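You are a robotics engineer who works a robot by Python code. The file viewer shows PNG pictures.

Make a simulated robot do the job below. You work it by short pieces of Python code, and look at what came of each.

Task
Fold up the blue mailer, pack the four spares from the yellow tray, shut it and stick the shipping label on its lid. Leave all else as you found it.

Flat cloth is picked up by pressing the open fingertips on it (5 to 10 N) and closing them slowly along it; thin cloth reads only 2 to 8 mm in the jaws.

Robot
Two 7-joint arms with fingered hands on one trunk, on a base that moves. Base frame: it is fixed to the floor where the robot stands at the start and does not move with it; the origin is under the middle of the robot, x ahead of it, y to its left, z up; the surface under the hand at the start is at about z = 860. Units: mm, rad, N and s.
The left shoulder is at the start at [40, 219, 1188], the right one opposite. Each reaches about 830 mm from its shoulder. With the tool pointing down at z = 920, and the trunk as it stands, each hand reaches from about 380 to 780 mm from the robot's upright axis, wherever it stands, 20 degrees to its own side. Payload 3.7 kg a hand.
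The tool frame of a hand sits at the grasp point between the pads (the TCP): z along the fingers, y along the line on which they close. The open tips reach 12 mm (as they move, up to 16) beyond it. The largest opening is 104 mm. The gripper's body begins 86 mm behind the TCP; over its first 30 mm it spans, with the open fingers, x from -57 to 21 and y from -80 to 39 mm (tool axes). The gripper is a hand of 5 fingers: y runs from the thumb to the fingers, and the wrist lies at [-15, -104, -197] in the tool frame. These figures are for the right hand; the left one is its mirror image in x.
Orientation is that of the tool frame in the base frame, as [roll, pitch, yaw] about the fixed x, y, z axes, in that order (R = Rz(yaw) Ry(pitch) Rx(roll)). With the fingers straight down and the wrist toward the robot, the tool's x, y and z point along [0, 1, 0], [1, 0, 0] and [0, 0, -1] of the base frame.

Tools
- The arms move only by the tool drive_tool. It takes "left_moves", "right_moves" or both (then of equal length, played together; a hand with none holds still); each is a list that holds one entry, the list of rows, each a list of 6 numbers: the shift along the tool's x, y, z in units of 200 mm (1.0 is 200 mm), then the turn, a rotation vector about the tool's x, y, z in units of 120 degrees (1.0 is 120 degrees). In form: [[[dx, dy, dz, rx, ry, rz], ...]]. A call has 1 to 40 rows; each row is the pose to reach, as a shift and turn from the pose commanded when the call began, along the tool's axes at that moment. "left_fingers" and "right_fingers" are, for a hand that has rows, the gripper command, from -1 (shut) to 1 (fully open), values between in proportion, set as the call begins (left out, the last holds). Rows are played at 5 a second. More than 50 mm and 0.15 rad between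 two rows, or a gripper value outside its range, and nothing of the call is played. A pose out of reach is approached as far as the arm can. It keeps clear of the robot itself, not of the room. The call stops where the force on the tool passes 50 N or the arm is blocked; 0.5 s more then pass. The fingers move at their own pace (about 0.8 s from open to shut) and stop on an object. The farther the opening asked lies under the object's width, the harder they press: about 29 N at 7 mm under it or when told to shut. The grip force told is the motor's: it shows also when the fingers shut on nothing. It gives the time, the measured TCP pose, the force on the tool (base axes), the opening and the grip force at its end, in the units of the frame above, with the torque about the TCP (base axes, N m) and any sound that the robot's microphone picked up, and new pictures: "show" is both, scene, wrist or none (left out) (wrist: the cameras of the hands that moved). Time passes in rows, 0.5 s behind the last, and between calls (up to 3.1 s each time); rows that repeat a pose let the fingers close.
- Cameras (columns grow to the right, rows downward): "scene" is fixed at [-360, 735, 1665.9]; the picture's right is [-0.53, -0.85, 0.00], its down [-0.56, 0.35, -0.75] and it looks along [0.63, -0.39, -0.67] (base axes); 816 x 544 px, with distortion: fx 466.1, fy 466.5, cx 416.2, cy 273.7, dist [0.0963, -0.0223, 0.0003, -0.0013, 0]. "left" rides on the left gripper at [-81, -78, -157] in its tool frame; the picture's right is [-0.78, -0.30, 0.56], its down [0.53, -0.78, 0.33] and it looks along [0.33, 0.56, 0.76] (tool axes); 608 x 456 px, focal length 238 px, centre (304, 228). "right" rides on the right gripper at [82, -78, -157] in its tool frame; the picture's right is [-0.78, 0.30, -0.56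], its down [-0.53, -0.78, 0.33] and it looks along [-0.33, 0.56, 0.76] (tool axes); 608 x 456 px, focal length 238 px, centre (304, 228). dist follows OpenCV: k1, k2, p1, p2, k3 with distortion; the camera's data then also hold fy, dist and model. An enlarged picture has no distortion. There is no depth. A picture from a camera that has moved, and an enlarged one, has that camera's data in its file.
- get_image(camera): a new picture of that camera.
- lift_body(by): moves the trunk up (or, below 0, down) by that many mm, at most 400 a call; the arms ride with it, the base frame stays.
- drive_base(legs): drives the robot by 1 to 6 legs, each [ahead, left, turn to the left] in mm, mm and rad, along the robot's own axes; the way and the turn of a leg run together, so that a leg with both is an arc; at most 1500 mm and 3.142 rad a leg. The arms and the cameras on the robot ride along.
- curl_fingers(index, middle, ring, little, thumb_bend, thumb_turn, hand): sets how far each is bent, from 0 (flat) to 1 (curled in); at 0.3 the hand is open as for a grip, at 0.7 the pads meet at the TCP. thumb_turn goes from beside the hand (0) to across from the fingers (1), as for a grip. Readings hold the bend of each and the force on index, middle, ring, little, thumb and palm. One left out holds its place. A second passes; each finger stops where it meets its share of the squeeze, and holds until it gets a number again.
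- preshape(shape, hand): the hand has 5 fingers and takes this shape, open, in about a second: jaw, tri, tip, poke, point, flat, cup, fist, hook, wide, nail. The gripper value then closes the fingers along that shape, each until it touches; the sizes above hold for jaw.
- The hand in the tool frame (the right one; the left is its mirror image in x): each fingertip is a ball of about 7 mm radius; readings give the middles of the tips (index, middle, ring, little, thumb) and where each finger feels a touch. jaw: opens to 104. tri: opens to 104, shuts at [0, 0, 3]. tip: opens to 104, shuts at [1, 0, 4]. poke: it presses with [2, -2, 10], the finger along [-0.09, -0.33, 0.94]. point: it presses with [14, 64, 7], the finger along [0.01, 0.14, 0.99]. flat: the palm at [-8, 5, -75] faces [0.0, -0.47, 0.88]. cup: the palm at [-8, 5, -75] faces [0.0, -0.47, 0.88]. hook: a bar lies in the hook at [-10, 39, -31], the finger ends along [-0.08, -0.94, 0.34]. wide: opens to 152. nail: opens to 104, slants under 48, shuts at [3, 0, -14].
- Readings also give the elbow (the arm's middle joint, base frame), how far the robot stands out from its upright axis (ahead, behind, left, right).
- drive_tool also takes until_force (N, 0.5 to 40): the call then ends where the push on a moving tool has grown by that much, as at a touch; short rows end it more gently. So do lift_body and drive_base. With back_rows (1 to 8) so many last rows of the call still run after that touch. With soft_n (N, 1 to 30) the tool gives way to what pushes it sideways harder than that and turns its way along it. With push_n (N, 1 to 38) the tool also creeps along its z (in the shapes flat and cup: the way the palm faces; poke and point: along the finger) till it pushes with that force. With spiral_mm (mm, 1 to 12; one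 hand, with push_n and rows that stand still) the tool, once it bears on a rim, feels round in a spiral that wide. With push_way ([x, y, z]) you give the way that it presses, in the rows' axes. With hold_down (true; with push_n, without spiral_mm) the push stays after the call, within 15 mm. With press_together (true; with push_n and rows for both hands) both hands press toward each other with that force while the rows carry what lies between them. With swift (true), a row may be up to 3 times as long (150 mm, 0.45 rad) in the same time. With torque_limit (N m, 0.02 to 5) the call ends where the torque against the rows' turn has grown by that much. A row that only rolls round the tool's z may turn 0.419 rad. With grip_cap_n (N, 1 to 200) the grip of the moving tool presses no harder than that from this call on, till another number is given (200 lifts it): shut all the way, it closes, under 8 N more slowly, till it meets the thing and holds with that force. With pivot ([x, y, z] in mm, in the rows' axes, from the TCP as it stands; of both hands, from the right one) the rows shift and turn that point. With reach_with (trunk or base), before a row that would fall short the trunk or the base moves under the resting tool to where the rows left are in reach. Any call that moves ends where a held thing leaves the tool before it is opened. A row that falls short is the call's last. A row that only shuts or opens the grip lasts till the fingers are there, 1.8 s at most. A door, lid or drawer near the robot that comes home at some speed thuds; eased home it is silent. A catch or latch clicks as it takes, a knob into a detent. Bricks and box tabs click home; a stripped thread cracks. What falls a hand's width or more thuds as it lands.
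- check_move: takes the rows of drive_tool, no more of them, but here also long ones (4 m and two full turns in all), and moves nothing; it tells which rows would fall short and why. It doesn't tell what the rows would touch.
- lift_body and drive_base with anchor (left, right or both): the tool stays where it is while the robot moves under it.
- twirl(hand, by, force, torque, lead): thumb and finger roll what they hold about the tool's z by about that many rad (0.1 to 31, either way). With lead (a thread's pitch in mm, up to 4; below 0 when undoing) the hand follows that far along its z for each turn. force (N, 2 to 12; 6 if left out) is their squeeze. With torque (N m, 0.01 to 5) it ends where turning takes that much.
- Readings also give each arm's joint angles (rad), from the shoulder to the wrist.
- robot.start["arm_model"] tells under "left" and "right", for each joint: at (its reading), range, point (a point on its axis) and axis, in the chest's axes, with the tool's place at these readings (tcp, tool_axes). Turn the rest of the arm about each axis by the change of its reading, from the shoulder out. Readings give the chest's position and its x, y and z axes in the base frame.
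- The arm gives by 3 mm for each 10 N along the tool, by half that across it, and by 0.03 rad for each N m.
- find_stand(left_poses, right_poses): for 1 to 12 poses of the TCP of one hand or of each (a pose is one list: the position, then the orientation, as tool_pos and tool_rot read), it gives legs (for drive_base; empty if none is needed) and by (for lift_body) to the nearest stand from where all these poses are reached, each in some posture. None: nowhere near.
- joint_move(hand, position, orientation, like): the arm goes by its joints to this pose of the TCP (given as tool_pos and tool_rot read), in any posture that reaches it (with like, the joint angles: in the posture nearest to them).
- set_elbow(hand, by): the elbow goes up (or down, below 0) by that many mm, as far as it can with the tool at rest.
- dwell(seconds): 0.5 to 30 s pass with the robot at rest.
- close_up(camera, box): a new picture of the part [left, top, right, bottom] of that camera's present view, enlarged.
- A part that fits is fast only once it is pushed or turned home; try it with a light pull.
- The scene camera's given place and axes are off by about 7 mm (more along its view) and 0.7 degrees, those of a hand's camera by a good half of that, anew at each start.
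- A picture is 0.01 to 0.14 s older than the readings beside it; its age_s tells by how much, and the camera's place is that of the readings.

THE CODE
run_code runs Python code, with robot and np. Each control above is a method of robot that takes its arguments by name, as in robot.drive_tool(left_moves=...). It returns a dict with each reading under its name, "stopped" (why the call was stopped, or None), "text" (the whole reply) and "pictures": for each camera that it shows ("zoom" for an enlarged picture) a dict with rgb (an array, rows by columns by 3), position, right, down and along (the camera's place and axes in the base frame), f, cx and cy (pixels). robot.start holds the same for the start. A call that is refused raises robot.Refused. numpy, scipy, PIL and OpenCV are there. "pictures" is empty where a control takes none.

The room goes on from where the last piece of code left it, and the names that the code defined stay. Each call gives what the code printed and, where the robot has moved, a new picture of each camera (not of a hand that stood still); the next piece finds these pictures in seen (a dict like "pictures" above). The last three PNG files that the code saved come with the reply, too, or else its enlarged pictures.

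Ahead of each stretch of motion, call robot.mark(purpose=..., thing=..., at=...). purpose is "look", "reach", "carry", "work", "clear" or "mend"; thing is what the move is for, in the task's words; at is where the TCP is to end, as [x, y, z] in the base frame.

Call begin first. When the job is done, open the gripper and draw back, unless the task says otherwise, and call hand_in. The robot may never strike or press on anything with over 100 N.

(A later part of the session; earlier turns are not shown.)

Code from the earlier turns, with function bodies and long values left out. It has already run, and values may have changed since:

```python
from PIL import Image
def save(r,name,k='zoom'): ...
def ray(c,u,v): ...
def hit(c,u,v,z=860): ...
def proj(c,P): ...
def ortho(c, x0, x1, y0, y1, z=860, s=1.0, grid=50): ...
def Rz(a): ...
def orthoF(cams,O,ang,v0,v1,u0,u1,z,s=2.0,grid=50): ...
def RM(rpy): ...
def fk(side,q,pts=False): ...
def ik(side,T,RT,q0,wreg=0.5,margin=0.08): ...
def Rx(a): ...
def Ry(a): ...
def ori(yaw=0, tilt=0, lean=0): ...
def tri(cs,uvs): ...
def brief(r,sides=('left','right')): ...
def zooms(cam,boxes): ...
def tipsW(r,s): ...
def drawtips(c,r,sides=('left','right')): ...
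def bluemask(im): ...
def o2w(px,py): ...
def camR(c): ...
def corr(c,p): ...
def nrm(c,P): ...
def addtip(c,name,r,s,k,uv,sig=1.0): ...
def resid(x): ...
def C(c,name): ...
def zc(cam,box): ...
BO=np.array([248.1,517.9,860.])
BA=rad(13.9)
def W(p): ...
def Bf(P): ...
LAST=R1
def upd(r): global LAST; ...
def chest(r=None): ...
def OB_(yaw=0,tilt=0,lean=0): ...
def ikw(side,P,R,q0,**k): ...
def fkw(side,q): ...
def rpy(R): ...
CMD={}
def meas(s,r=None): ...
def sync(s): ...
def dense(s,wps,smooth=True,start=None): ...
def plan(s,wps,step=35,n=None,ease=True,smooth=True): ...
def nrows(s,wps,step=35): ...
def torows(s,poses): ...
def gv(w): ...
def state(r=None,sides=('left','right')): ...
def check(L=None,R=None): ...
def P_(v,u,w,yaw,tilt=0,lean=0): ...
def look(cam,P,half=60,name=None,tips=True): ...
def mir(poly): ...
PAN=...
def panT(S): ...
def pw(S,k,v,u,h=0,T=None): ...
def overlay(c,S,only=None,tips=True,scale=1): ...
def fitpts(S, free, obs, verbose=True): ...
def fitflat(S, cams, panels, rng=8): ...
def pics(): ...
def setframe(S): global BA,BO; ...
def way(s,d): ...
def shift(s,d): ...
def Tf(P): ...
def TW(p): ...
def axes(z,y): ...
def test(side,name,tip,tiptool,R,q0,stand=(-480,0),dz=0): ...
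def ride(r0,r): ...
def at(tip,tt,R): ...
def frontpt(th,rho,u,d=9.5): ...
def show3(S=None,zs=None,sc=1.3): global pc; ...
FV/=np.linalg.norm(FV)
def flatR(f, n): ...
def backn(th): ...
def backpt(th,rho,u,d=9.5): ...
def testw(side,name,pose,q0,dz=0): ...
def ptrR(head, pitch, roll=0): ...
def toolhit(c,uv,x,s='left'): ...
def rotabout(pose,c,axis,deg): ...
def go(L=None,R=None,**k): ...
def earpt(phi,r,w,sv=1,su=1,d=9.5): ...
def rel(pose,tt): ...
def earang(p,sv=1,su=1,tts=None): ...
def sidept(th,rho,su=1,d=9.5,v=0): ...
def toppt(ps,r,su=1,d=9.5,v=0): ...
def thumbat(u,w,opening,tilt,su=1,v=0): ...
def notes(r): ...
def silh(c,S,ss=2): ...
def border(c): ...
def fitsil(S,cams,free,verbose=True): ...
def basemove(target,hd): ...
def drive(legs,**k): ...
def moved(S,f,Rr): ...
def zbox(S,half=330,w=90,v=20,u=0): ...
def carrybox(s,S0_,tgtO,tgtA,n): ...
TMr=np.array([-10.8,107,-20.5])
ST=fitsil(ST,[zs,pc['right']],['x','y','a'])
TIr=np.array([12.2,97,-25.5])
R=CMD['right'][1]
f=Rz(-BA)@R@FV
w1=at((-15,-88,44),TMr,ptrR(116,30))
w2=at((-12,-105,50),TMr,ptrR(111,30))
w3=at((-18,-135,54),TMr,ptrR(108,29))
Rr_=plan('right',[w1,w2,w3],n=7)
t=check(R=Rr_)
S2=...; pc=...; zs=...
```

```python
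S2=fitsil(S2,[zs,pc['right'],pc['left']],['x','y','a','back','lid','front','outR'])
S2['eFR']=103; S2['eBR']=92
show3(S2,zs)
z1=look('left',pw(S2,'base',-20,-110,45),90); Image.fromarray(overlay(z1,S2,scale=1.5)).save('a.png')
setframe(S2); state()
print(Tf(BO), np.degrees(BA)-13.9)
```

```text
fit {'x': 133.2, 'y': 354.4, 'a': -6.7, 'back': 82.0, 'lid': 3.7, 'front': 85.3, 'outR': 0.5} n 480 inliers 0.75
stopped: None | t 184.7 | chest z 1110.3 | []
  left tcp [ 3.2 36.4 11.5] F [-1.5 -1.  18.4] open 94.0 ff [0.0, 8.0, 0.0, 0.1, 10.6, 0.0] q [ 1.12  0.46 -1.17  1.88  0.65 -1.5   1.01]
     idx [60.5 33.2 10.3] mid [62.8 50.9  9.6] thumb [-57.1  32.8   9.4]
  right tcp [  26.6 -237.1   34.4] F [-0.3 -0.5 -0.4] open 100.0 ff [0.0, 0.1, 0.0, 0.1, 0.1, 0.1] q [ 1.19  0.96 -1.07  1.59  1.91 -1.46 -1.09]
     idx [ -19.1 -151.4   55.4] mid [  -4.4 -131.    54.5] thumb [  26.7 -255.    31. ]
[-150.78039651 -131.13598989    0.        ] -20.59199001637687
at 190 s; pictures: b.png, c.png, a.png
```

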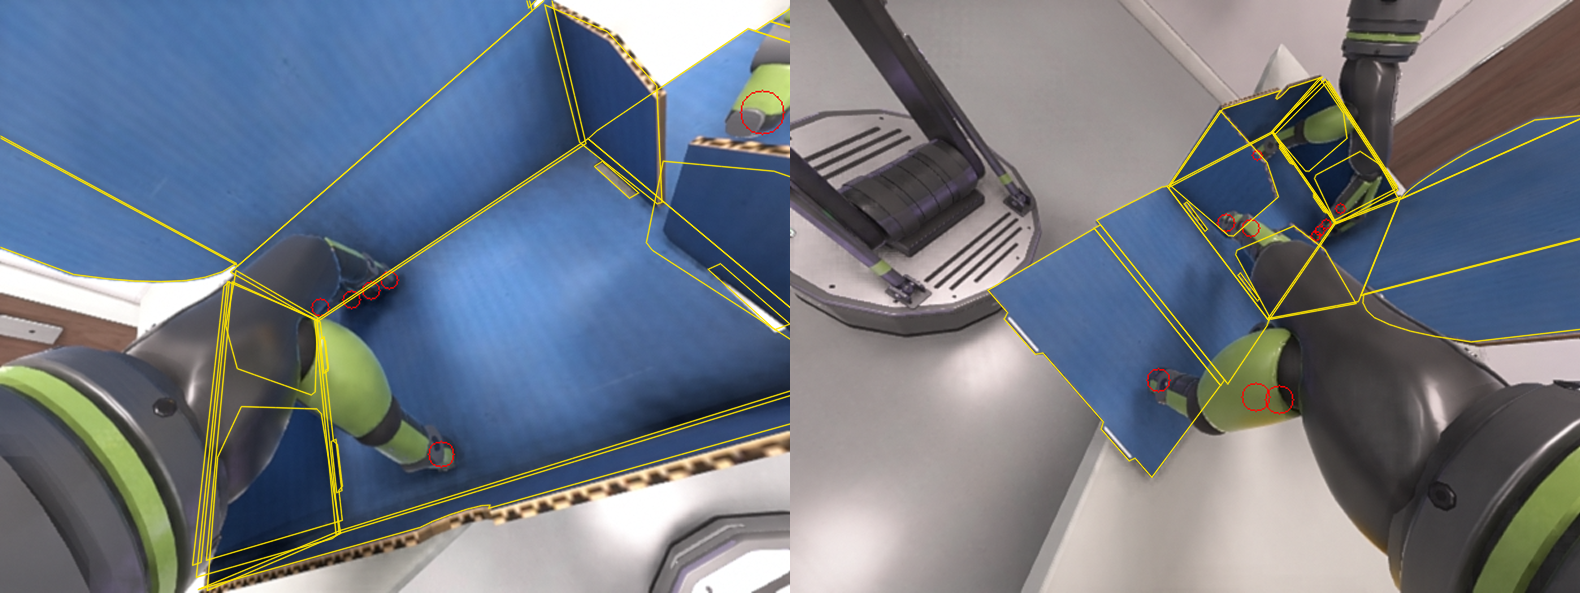

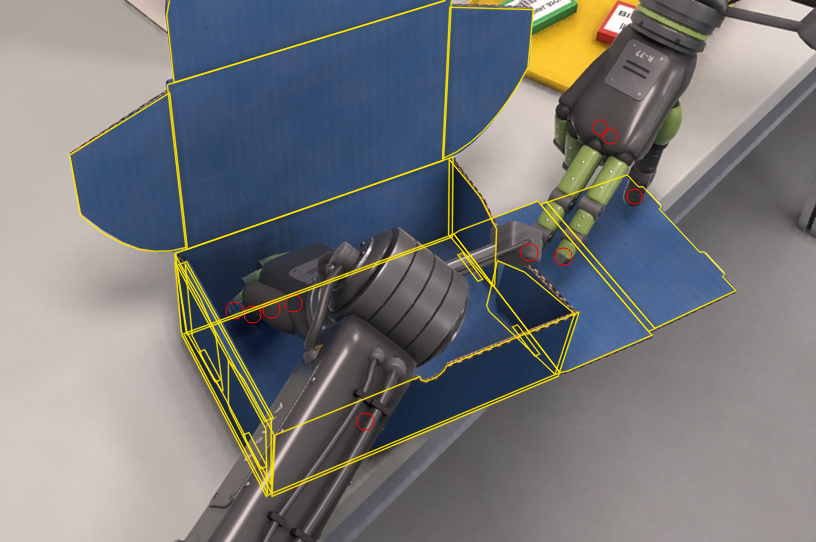

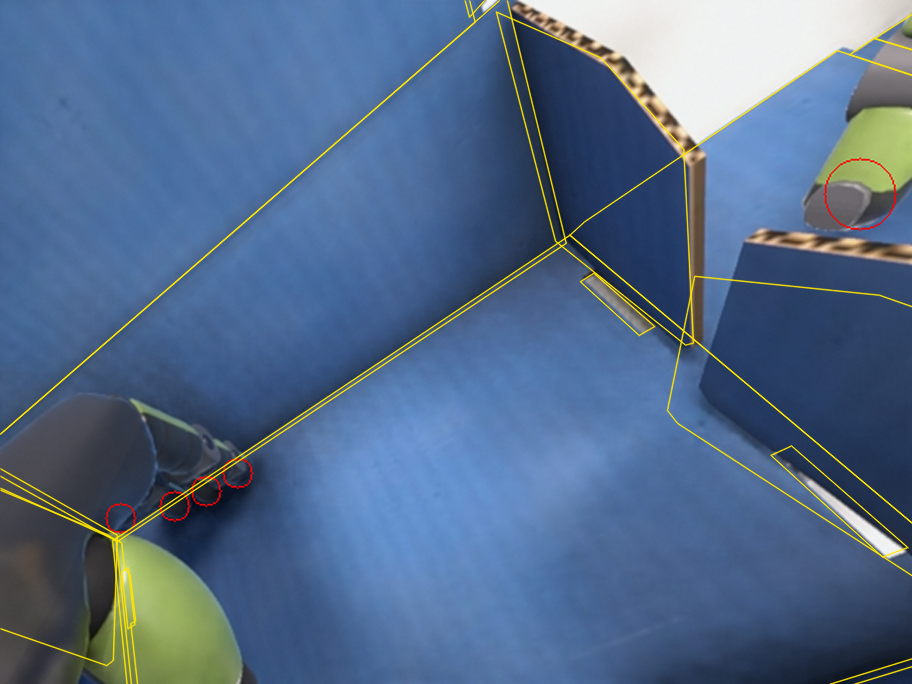

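```python
ST=S2; ST['eFR']=97; setframe(ST)
print([k for k in LAST.keys()])
for k in LAST:
    if 'touch' in k.lower() or 'feel' in k.lower(): print(k,LAST[k])
print(LAST['text'][:2500])
for u in (-118,-200,-265,-290,-340):
    vs=np.arange(-150,150); d=[Tf(W((v,u,0)))[0] for v in vs]; print(u,'table edge v=',vs[np.argmin(abs(np.array(d)+220))])
```

```text
['stopped', 'text', 'clock', 'left_tool_pos', 'left_tool_rot', 'left_contact_force', 'left_still pressing with', 'left_ft_torque', 'left_gripper_width', 'left_gripper_force', 'left_shape', 'left_bend', 'left_finger forces', 'left_fingertips', 'left_touch', 'left_joint angles', 'left_elbow', 'right_tool_pos', 'right_tool_rot', 'right_contact_force', 'right_ft_torque', 'right_gripper_width', 'right_gripper_force', 'right_shape', 'right_bend', 'right_finger forces', 'right_fingertips', 'right_joint angles', 'right_elbow', "right joints allow a turn about the tool's z of", 'trunk travel left (down, up)', 'robot x, y, heading', 'stands out', 'chest position', 'chest axes', 'pictures']
left_touch [None, [11.4, 63.3, 11.8], None, None, [-2.8, -65.9, 6.7]]
clock: 184.7
left_tool_pos: [140.7, 390.2, 871.5]
left_tool_rot: [3.111, 0.008, 1.502]
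left_contact_force: [-1.6, -0.8, 18.4]
left_still pressing with: 20
left_ft_torque: [0.07, 0.22, -0.26]
left_gripper_width: 94.0
left_gripper_force: 0.0
left_shape: jaw
left_bend: [0.31, 0.3, 0.3, 0.31, 0.38, 0.97]
left_finger forces: [0.0, 8.0, 0.0, 0.1, 10.6, 0.0]
left_fingertips: [[-6.0, 57.0, 3.0], [11.6, 60.1, 3.6], [27.5, 60.1, -0.2], [43.8, 56.9, -18.5], [-0.7, -60.5, 0.3]]
left_touch: [-, [11.4, 63.3, 11.8], -, -, [-2.8, -65.9, 6.7]]
left_joint angles: [1.117, 0.456, -1.168, 1.885, 0.646, -1.504, 1.011]
left_elbow: [-101.5, 665.0, 990.7]
right_tool_pos: [132.0, 115.8, 894.4]
right_tool_rot: [-3.116, 0.004, -2.892]
right_contact_force: [-0.4, -0.5, -0.4]
right_ft_torque: [0.02, 0.02, -0.02]
right_gripper_width: 100.0
right_gripper_force: 0.1
right_shape: fingers
right_bend: [0.0, 0.0, 0.9, 0.9, 0.65, 0.97]
right_finger forces: [0.0, 0.1, 0.0, 0.1, 0.1, 0.1]
right_fingertips: [[11.9, 95.8, -23.5], [-9.2, 109.6, -22.9], [-24.8, -16.9, -42.9], [-34.0, -14.8, -48.9], [6.3, -16.7, 3.8]]
right_joint angles: [1.19, 0.956, -1.072, 1.59, 1.906, -1.464, -1.091]
right_elbow: [-60.8, -150.6, 1047.2]
right joints allow a turn about the tool's z of: [3.665, -2.094]
trunk travel left (down, up): [-347.0, 125.0]
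robot x, y, heading: [-353.1, 278.3, 0.15]
stands out: [584.0, 376.0, 410.0, 544.0]
chest position: [-355.7, 278.8, 1110.3]
chest axes: [[0.9886, 0.1502, 0.0001], [-0.1502, 0.9886, 0.0013], [0.0001, -0.0013, 1.0]]
-118 table edge v= -30
-200 table edge v= 1
-265 table edge v= 26
-290 table edge v= 35
-340 table edge v= 54
at 190 s; pictures: none, as the robot has not moved
```

```python
TFr=np.array([-11,38,4.]); vm=-25
a1=at((-14,-190,75),TMr,ptrR(98,29))
R1=plan('right',[a1],n=3)
robot.mark(purpose='reach',thing='right side wall of the blue mailer',at=[float(x) for x in at((vm,-308,-14),TFr,OB_(90,68))[0]])
wps=[at((-20,-288,62),TFr,OB_(90,28)),at((vm,-312,28),TFr,OB_(90,52)),at((vm,-308,-14),TFr,OB_(90,68))]
sv=CMD['right']; CMD['right']=a1; R2=plan('right',wps,step=36); CMD['right']=sv
q=LAST['right_joint angles']
for i,w in enumerate([a1]+wps+[at((vm,-268,-22),TFr,OB_(90,70))]): q=testw('right',i,w,q)
print(len(R2)); t=check(R=R1+R2)
```

```text
right 0 [ 1.08  1.23 -0.95  1.82  1.95 -1.37 -0.92] err 0.0 0.0 elbow [-197. -588.  203.] wrist [  19. -396.  255.]
right 1 [ 0.86  1.54 -1.09  1.79  2.69 -1.01 -1.57] err 0.0 0.0 elbow [-274. -632.  239.] wrist [ -16. -508.  173.]
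right 2 [-0.08  1.19 -0.19  1.49  2.82 -1.31 -1.85] err 0.0 0.0 elbow [-296. -614.  127.] wrist [ -21. -558.   40.]
right 3 [ 0.05  0.89 -0.26  1.18  2.82 -1.57 -1.97] err 0.0 0.0 elbow [-289. -561.   49.] wrist [ -21. -548.  -71.]
right 4 [ 0.08  0.82 -0.29  1.22  2.8  -1.5  -1.98] err 0.0 0.0 elbow [-287. -543.   31.] wrist [ -21. -506.  -87.]
14
every row is in reach
right fingertips at the last pose, as now bent (base frame): [[49.0, 50.0, 909.0], [73.0, 56.0, 917.0], [77.0, -15.0, 812.0], [87.0, -20.0, 816.0], [53.0, 33.0, 795.0]]
at 190 s; pictures: scene
```

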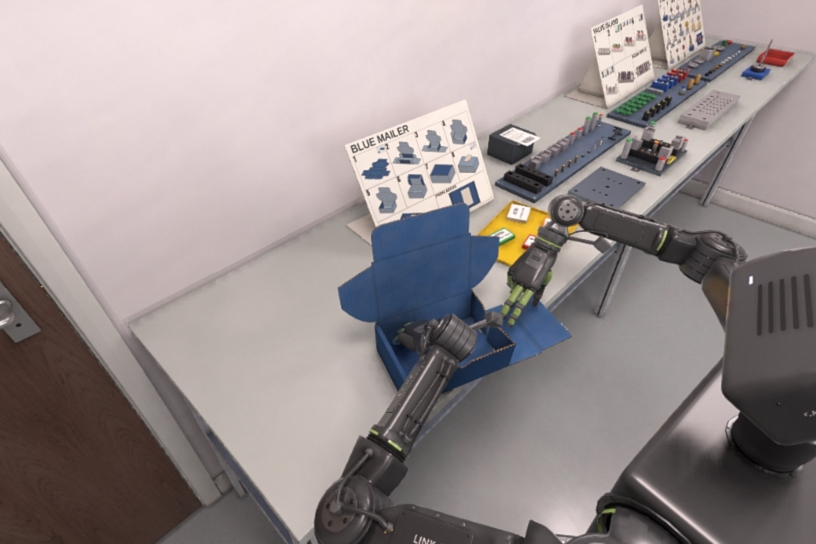

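```python
r=go(R=R1)
R2=plan('right',wps,step=36)
r=go(R=R2,rw=62)
zs=zbox(ST,330,40,0,-120); show3(ST,zs)
print(LAST['right_fingertips'],LAST['right_shape'],LAST['left_still pressing with'] if 'left_still pressing with' in LAST else None)
```

```text
stopped: None | t 193.6 | chest z 1110.3 | []
  left tcp [ 3.9 36.8 11.4] F [-0.4 -1.8 18.5] open 93.9 ff [0.0, 8.5, 0.0, 0.1, 11.2, 0.1] q [ 1.12  0.46 -1.17  1.88  0.64 -1.5   1.01]
     idx [61.2 33.6 10.5] mid [62.5 51.1 10.2] thumb [-56.4  33.1   9. ]
  right tcp [  -9.7 -297.3   54. ] F [0.6 0.6 0.4] open 100.0 ff [0.0, 0.0, 0.0, 0.1, 0.1, 0.0] q [ 1.12  1.25 -1.    1.83  1.96 -1.35 -0.92]
     idx [ -35.1 -203.8   75.5] mid [ -13.7 -190.5   70.5] thumb [ -13.5 -314.8   50.6]
stopped: None | t 198.0 | chest z 1108.4 | []
  left tcp [ 3.4 37.  11.8] F [-1.2 -0.4 19.3] open 94.6 ff [0.0, 9.1, 0.0, 0.0, 10.1, 0.1] q [ 1.12  0.45 -1.17  1.88  0.64 -1.51  1.01]
     idx [60.7 34.1 10.9] mid [61.9 51.6 10.6] thumb [-56.9  32.9   9.4]
  right tcp [ -37.2 -328.   -47.8] F [-0.4 -0.2 -0.2] open 62.8 ff [0.0, 0.0, 0.1, 0.1, 0.1, 0.0] q [ 0.01  0.64  0.18  1.21  2.45 -1.7  -1.72]
     idx [ -43.  -309.5  -13.7] mid [ -25.7 -310.3  -13.8] thumb [ -36.3 -339.9  -85.1]
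[[5.9, 38.5, 4.5], [-11.4, 38.2, 4.0], [-27.9, 39.6, 0.0], [-42.3, 38.2, -11.3], [-0.8, -39.0, 2.8]] jaw 20
at 198 s; pictures: scene, right, b.png, c.png
```

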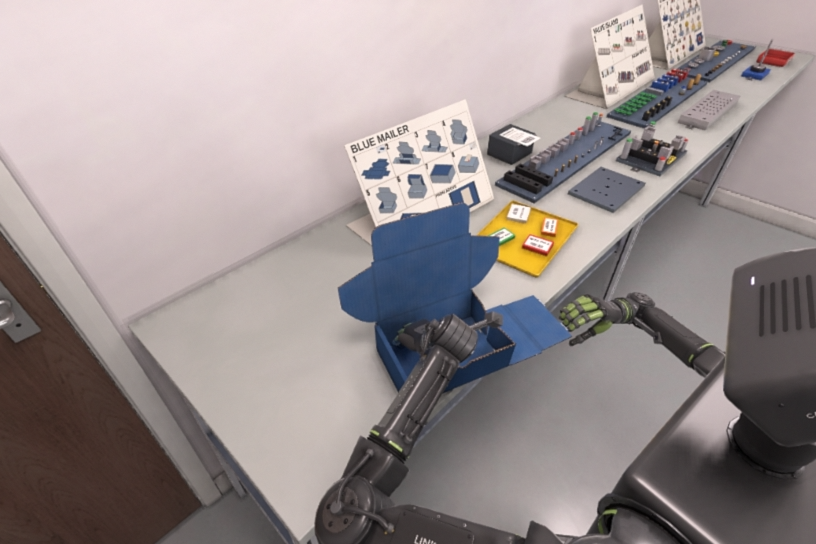

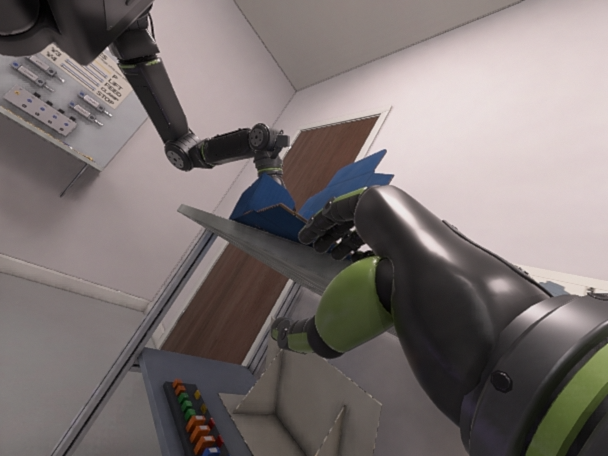

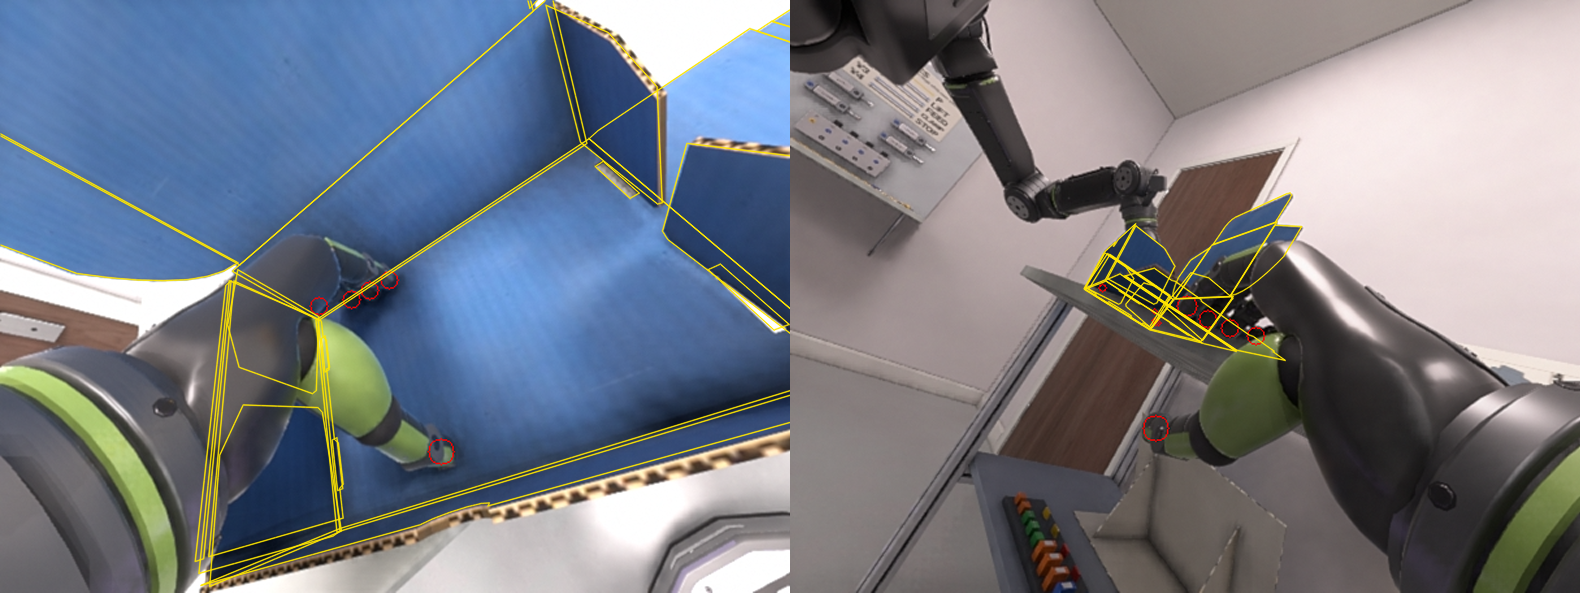

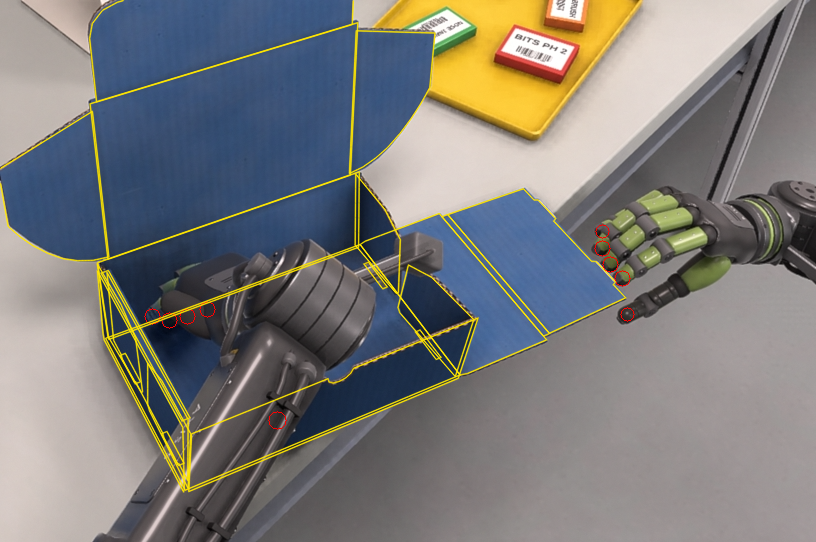

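```python
su=-1
wps=[at((vm,-290,-24),TFr,OB_(90,70)),at((vm,-268,-22),TFr,OB_(90,70))]
for th,tl,v in ((3,70,-25),(18,68,-21),(35,63,-12),(55,56,-4),(73,48,0),(90,41,0)):
    wps.append(at(sidept(th,146,su,v=v),TFr,OB_(90,tl)))
R1=plan('right',wps,step=26)
print(len(R1)); t=check(R=R1)
if 'every row' in t:
    robot.mark(purpose='work',thing='right side wall of the blue mailer',at=[float(x) for x in wps[-1][0]])
    r=go(R=R1)
    S2=dict(ST); S2['outR']=90
    zs=zbox(ST,300,70,0,-60); show3(S2,zs)
```

```text
14
every row is in reach
right fingertips at the last pose, as now bent (base frame): [[103.0, 232.0, 1007.0], [120.0, 230.0, 1007.0], [136.0, 227.0, 1011.0], [149.0, 217.0, 1019.0], [102.0, 173.0, 958.0]]
stopped: None | t 203.5 | chest z 1109.0 | []
  left tcp [ 3.6 37.  11.6] F [-1.1 -1.1 19.8] open 93.8 ff [0.1, 8.5, 0.1, 0.0, 11.0, 0.0] q [ 1.12  0.45 -1.17  1.88  0.64 -1.51  1.02]
     idx [60.9 34.2 10.5] mid [62.1 51.7 10.3] thumb [-56.7  32.9   9.3]
  right tcp [ -10.  -155.7  125.5] F [ 0.2 -0.4 -0.7] open 61.7 ff [0.2, 0.5, 0.0, 0.1, 0.1, 0.0] q [ 0.53  0.86 -0.27  1.89  2.01 -1.08 -0.83]
     idx [ -16.  -123.5  147. ] mid [   1.3 -124.   147.2] thumb [  -9.  -183.6   98.1]
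at 204 s; pictures: scene, right, b.png, c.png
```

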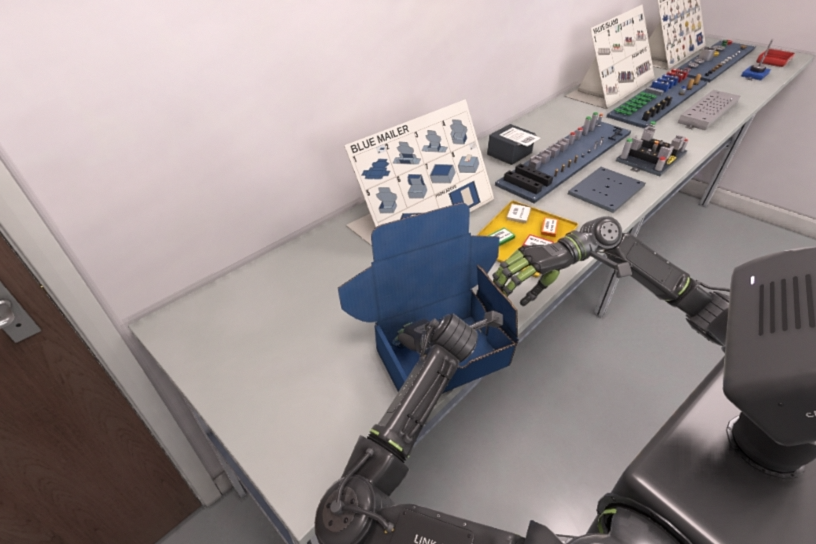

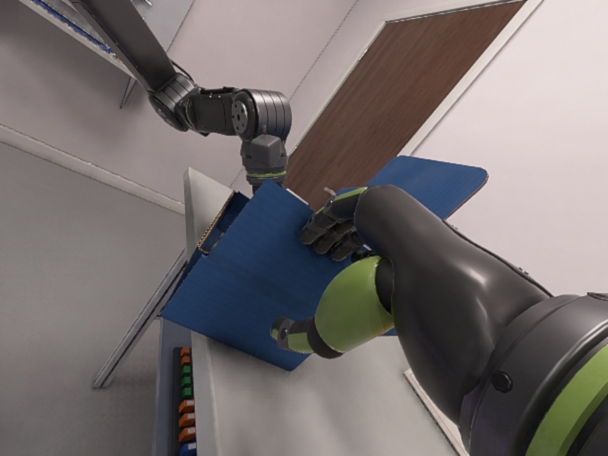

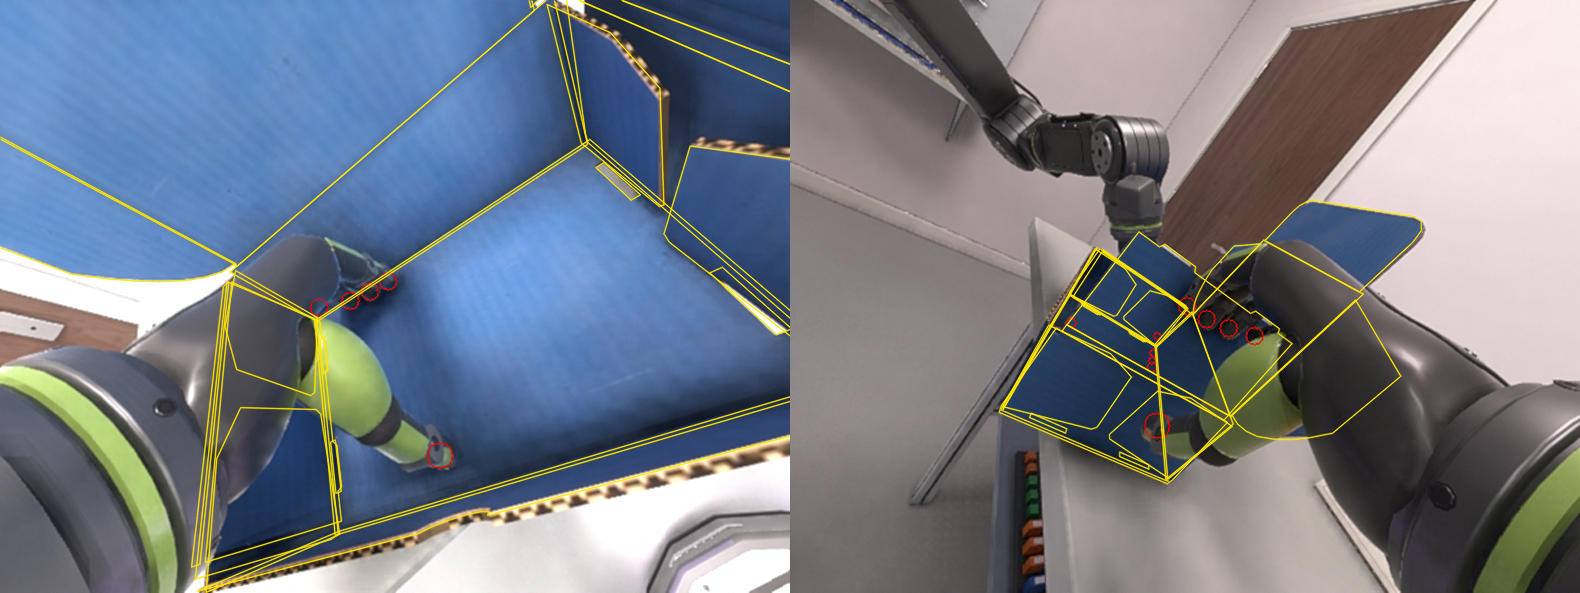

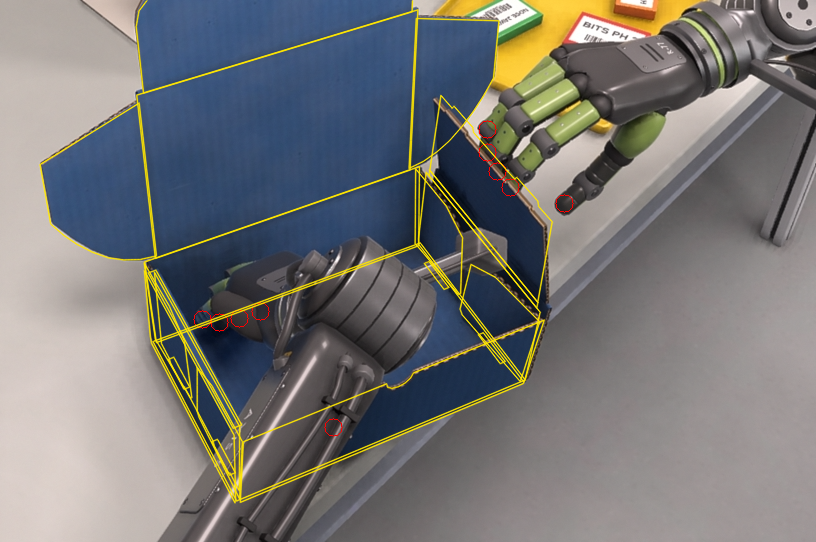

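```python
wps=[at(toppt(ps,r_,su),TFr,OB_(90,tl)) for ps,r_,tl in ((18,64,35),(38,64,29),(58,63,23),(76,62,18),(90,62,15))]
R1=plan('right',wps,step=20)
print(len(R1)); t=check(R=R1)
if 'every row' in t:
    robot.mark(purpose='work',thing='inner panel of the right side wall',at=[float(x) for x in wps[-1][0]])
    r=go(R=R1)
    S2=dict(ST); S2['outR']=90; S2['strR']=45; S2['inR']=45
    zs=zbox(ST,300,70,0,-60); show3(S2,zs)
```

```text
10
every row is in reach
right fingertips at the last pose, as now bent (base frame): [[111.0, 303.0, 952.0], [128.0, 301.0, 952.0], [145.0, 299.0, 956.0], [158.0, 294.0, 967.0], [108.0, 228.0, 934.0]]
stopped: None | t 208.3 | chest z 1109.0 | []
  left tcp [ 3.5 36.9 11.5] F [-1.8 -0.9 19.3] open 94.0 ff [0.0, 8.6, 0.0, 0.0, 11.0, 0.0] q [ 1.12  0.45 -1.17  1.88  0.64 -1.51  1.02]
     idx [60.8 34.2 10.4] mid [62.  51.7 10.1] thumb [-55.9  33.2   8.9]
  right tcp [-11.  -91.6  87. ] F [-0.3 -0.   1.6] open 61.7 ff [0.0, 1.6, 0.1, 0.0, 0.0, 0.0] q [ 0.93  0.71 -0.69  1.87  1.57 -1.25 -0.42]
     idx [-17.  -53.2  92.6] mid [  0.5 -53.3  93. ] thumb [ -10.2 -128.6   74.3]
at 209 s; pictures: scene, right, b.png, c.png
```

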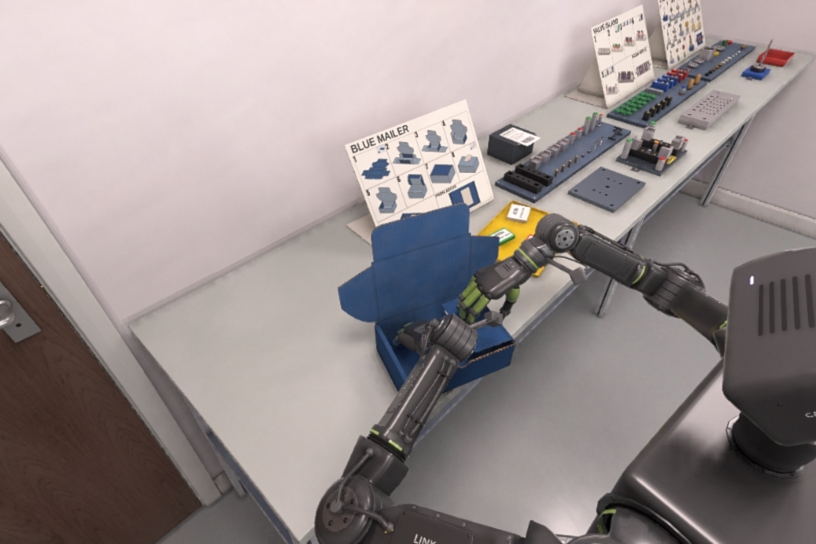

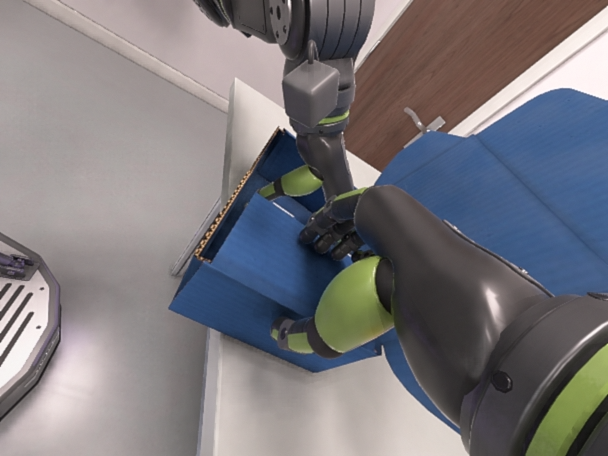

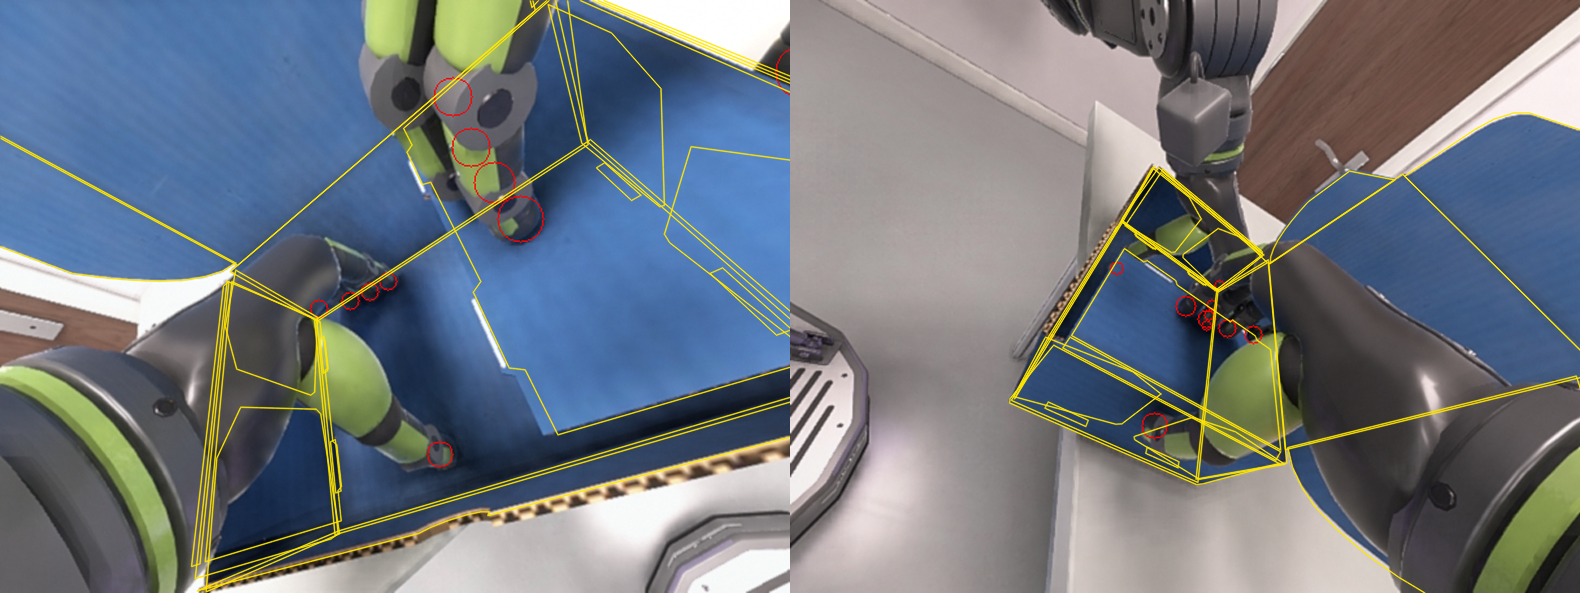

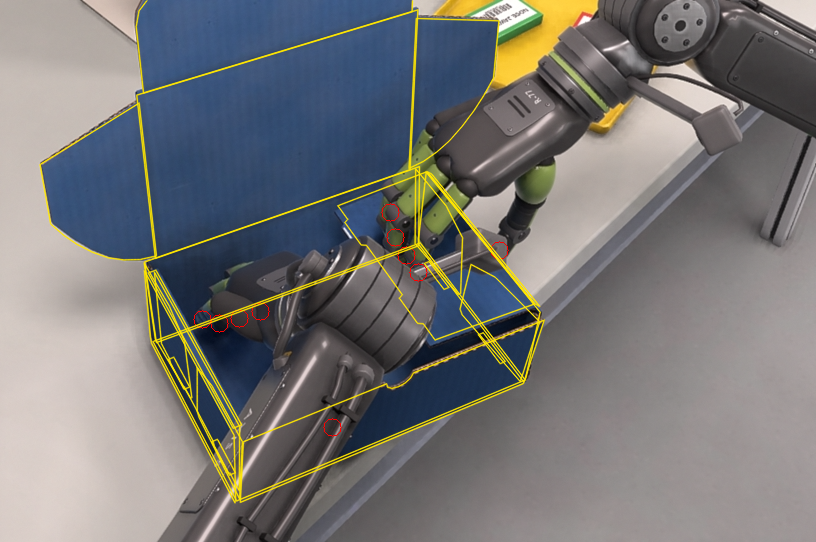

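```python
w1=thumbat(130,58,62,13,su); w2=thumbat(129.5,38,62,10,su)
R1=plan('right',[w1,w2],n=4)
robot.mark(purpose='work',thing='inner panel of the right side wall',at=[float(x) for x in thumbat(129.5,31,30,3,su)[0]])
r=go(R=R1)
if not r['stopped'] and np.linalg.norm(r['right_contact_force'])<14:
    r=go(R=plan('right',[thumbat(129.5,34,46,6,su)],n=2),rw=46,grip_cap_n=12)
if not r['stopped'] and np.linalg.norm(r['right_contact_force'])<14:
    r=go(R=plan('right',[thumbat(129.5,32,30,4,su)],n=2),rw=30)
S2=dict(ST); S2['outR']=90; S2['strR']=80; S2['inR']=80
zs=zbox(ST,300,70,0,-60); show3(S2,zs)
print(LAST['right_touch'],LAST['right_gripper_force'])
```

```text
stopped: None | t 209.9 | chest z 1109.0 | []
  left tcp [ 3.5 36.9 11.8] F [-2.5 -0.8 19.5] open 94.1 ff [0.1, 9.6, 0.0, 0.0, 10.3, 0.0] q [ 1.12  0.45 -1.17  1.88  0.64 -1.51  1.02]
     idx [60.8 34.2 10.8] mid [62.  51.7 10.6] thumb [-55.9  33.2   9. ]
  right tcp [-12.5 -89.4  48.1] F [0.3 0.2 1.5] open 63.3 ff [0.7, 0.7, 0.0, 0.0, 0.1, 0.0] q [ 0.92  0.69 -0.76  1.85  1.49 -1.26 -0.42]
     idx [-18.1 -50.3  50.4] mid [ -2.5 -51.4  50.8] thumb [ -11.8 -127.4   38.6]
stopped: None | t 210.8 | chest z 1109.0 | []
  left tcp [ 3.5 36.9 11.8] F [-2.2 -1.2 20.7] open 93.9 ff [0.1, 9.0, 0.1, 0.0, 10.8, 0.0] q [ 1.12  0.45 -1.17  1.88  0.64 -1.51  1.02]
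     idx [60.8 34.3 10.8] mid [62.  51.8 10.6] thumb [-55.9  33.2   9. ]
  right tcp [-10.4 -96.7  39.8] F [-1.5  0.3  1.8] open 55.3 ff [0.5, 1.0, 0.3, 0.0, 1.6, 0.0] q [ 0.94  0.68 -0.79  1.84  1.46 -1.31 -0.4 ]
     idx [-16.1 -58.8  39.2] mid [ -0.2 -59.3  39.9] thumb [ -10.8 -127.2   33.8]
stopped: None | t 211.7 | chest z 1109.0 | []
  left tcp [ 3.6 36.7 11.7] F [-2.4 -0.3 19.2] open 94.6 ff [0.0, 9.0, 0.0, 0.0, 10.7, 0.0] q [ 1.12  0.45 -1.17  1.88  0.64 -1.51  1.02]
     idx [60.9 34.1 10.7] mid [62.1 51.6 10.5] thumb [-55.8  33.1   8.9]
  right tcp [ -11.1 -104.8   36.7] F [-0.2 -2.3  1.4] open 41.1 ff [1.1, 1.2, 0.1, 0.1, 4.8, 0.1] q [ 0.95  0.69 -0.8   1.84  1.46 -1.34 -0.39]
     idx [-16.9 -76.8  35.3] mid [ -0.2 -77.   34.8] thumb [ -11.4 -127.3   33. ]
[[5.5, 22.6, 5.9], [-11.7, 21.3, 6.5], None, None, [0.4, -15.4, 2.2]] 12.4
at 212 s; pictures: scene, right, b.png, c.png
```

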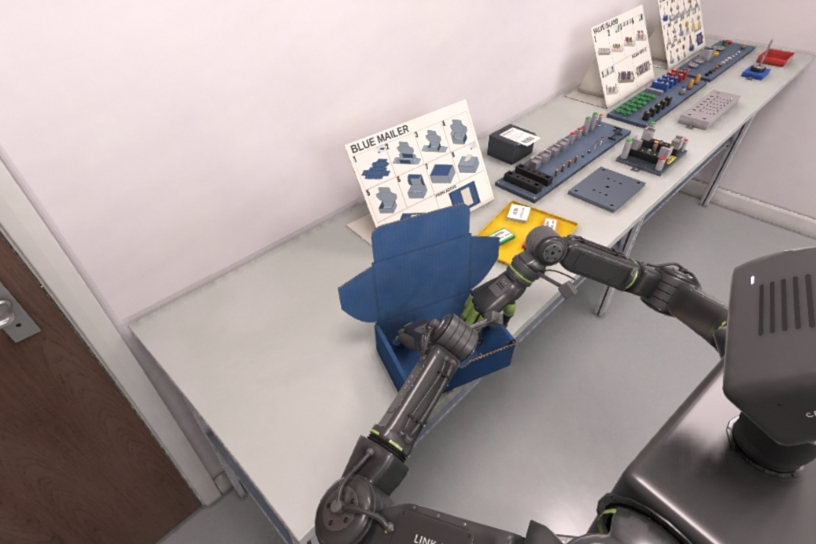

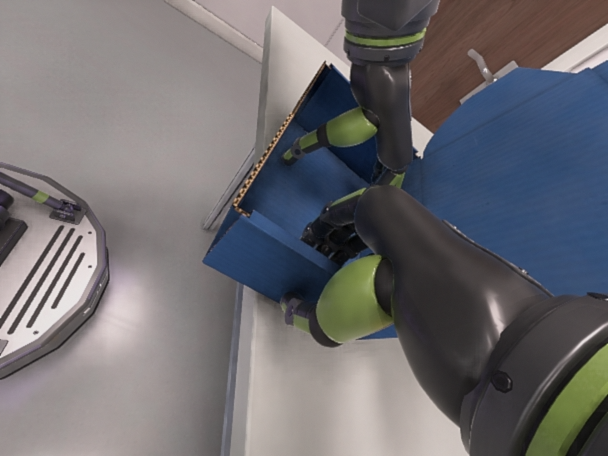

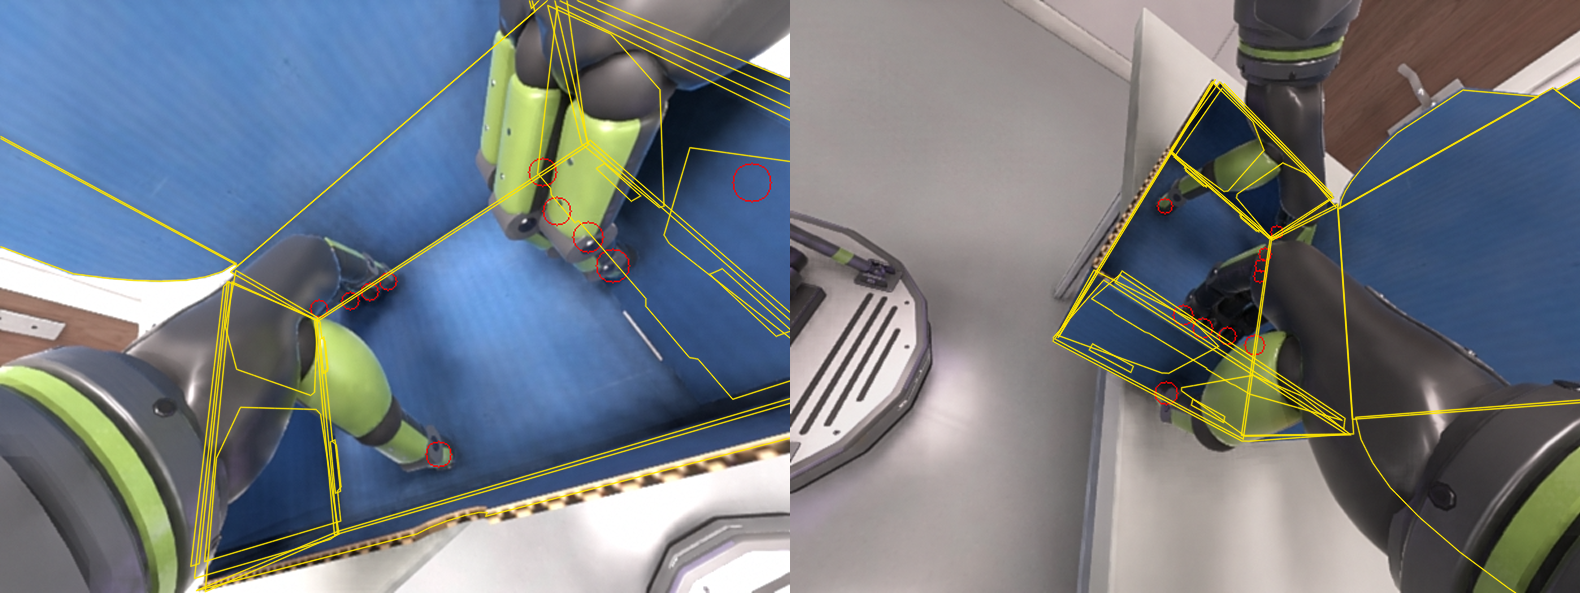

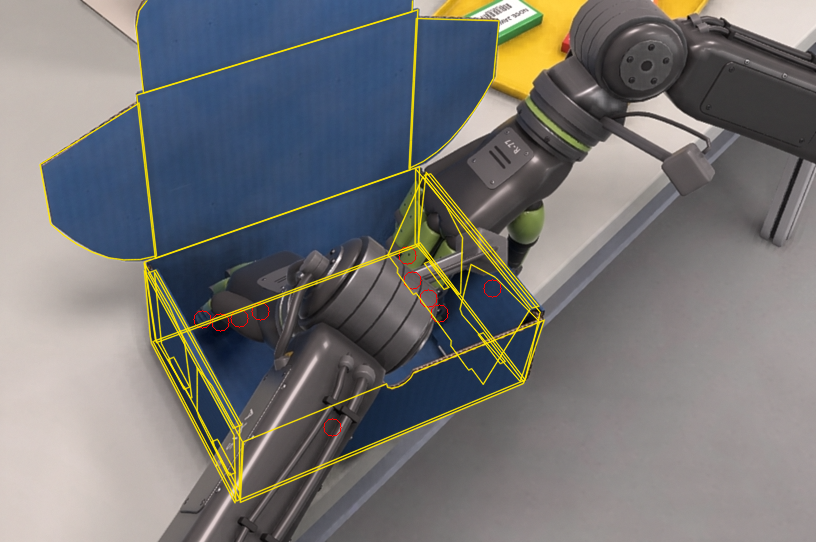

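```python
w=P_(-11,-114,38.5,90,6)
R1=plan('right',[w],n=3)+[w]*2
r=go(R=R1,rw=0,grip_cap_n=200)
S2=dict(ST); S2['outR']=90; S2['strR']=90; S2['inR']=90
zs=zbox(ST,300,70,0,-60); show3(S2,zs)
print(LAST['right_touch'],LAST['right_gripper_force'])
```

```text
stopped: None | t 215.6 | chest z 1109.9 | []
  left tcp [ 4.4 37.4 12.9] F [-0.5  2.6 19.9] open 93.3 ff [0.0, 7.6, 0.0, 0.0, 12.4, 0.0] q [ 1.12  0.45 -1.17  1.88  0.64 -1.51  1.02]
     idx [61.8 34.9 11.5] mid [63.7 51.4 10.2] thumb [-54.2  34.4  10. ]
  right tcp [  -9.1 -114.6   35.7] F [-0.7 -6.  -0.3] open 14.0 ff [9.2, 5.1, 0.4, 0.5, 22.0, 0.0] q [ 0.92  0.73 -0.77  1.86  1.48 -1.31 -0.42]
     idx [ -15.9 -102.4   34.3] mid [   0.8 -102.6   35. ] thumb [  -9.8 -122.2   33.8]
[[6.0, 6.9, 1.2], [-10.0, 6.0, 2.2], [-27.9, 6.6, -2.7], [-43.5, 7.7, -12.6], [1.0, -2.4, 0.7]] 29.1
at 216 s; pictures: scene, right, b.png, c.png
```

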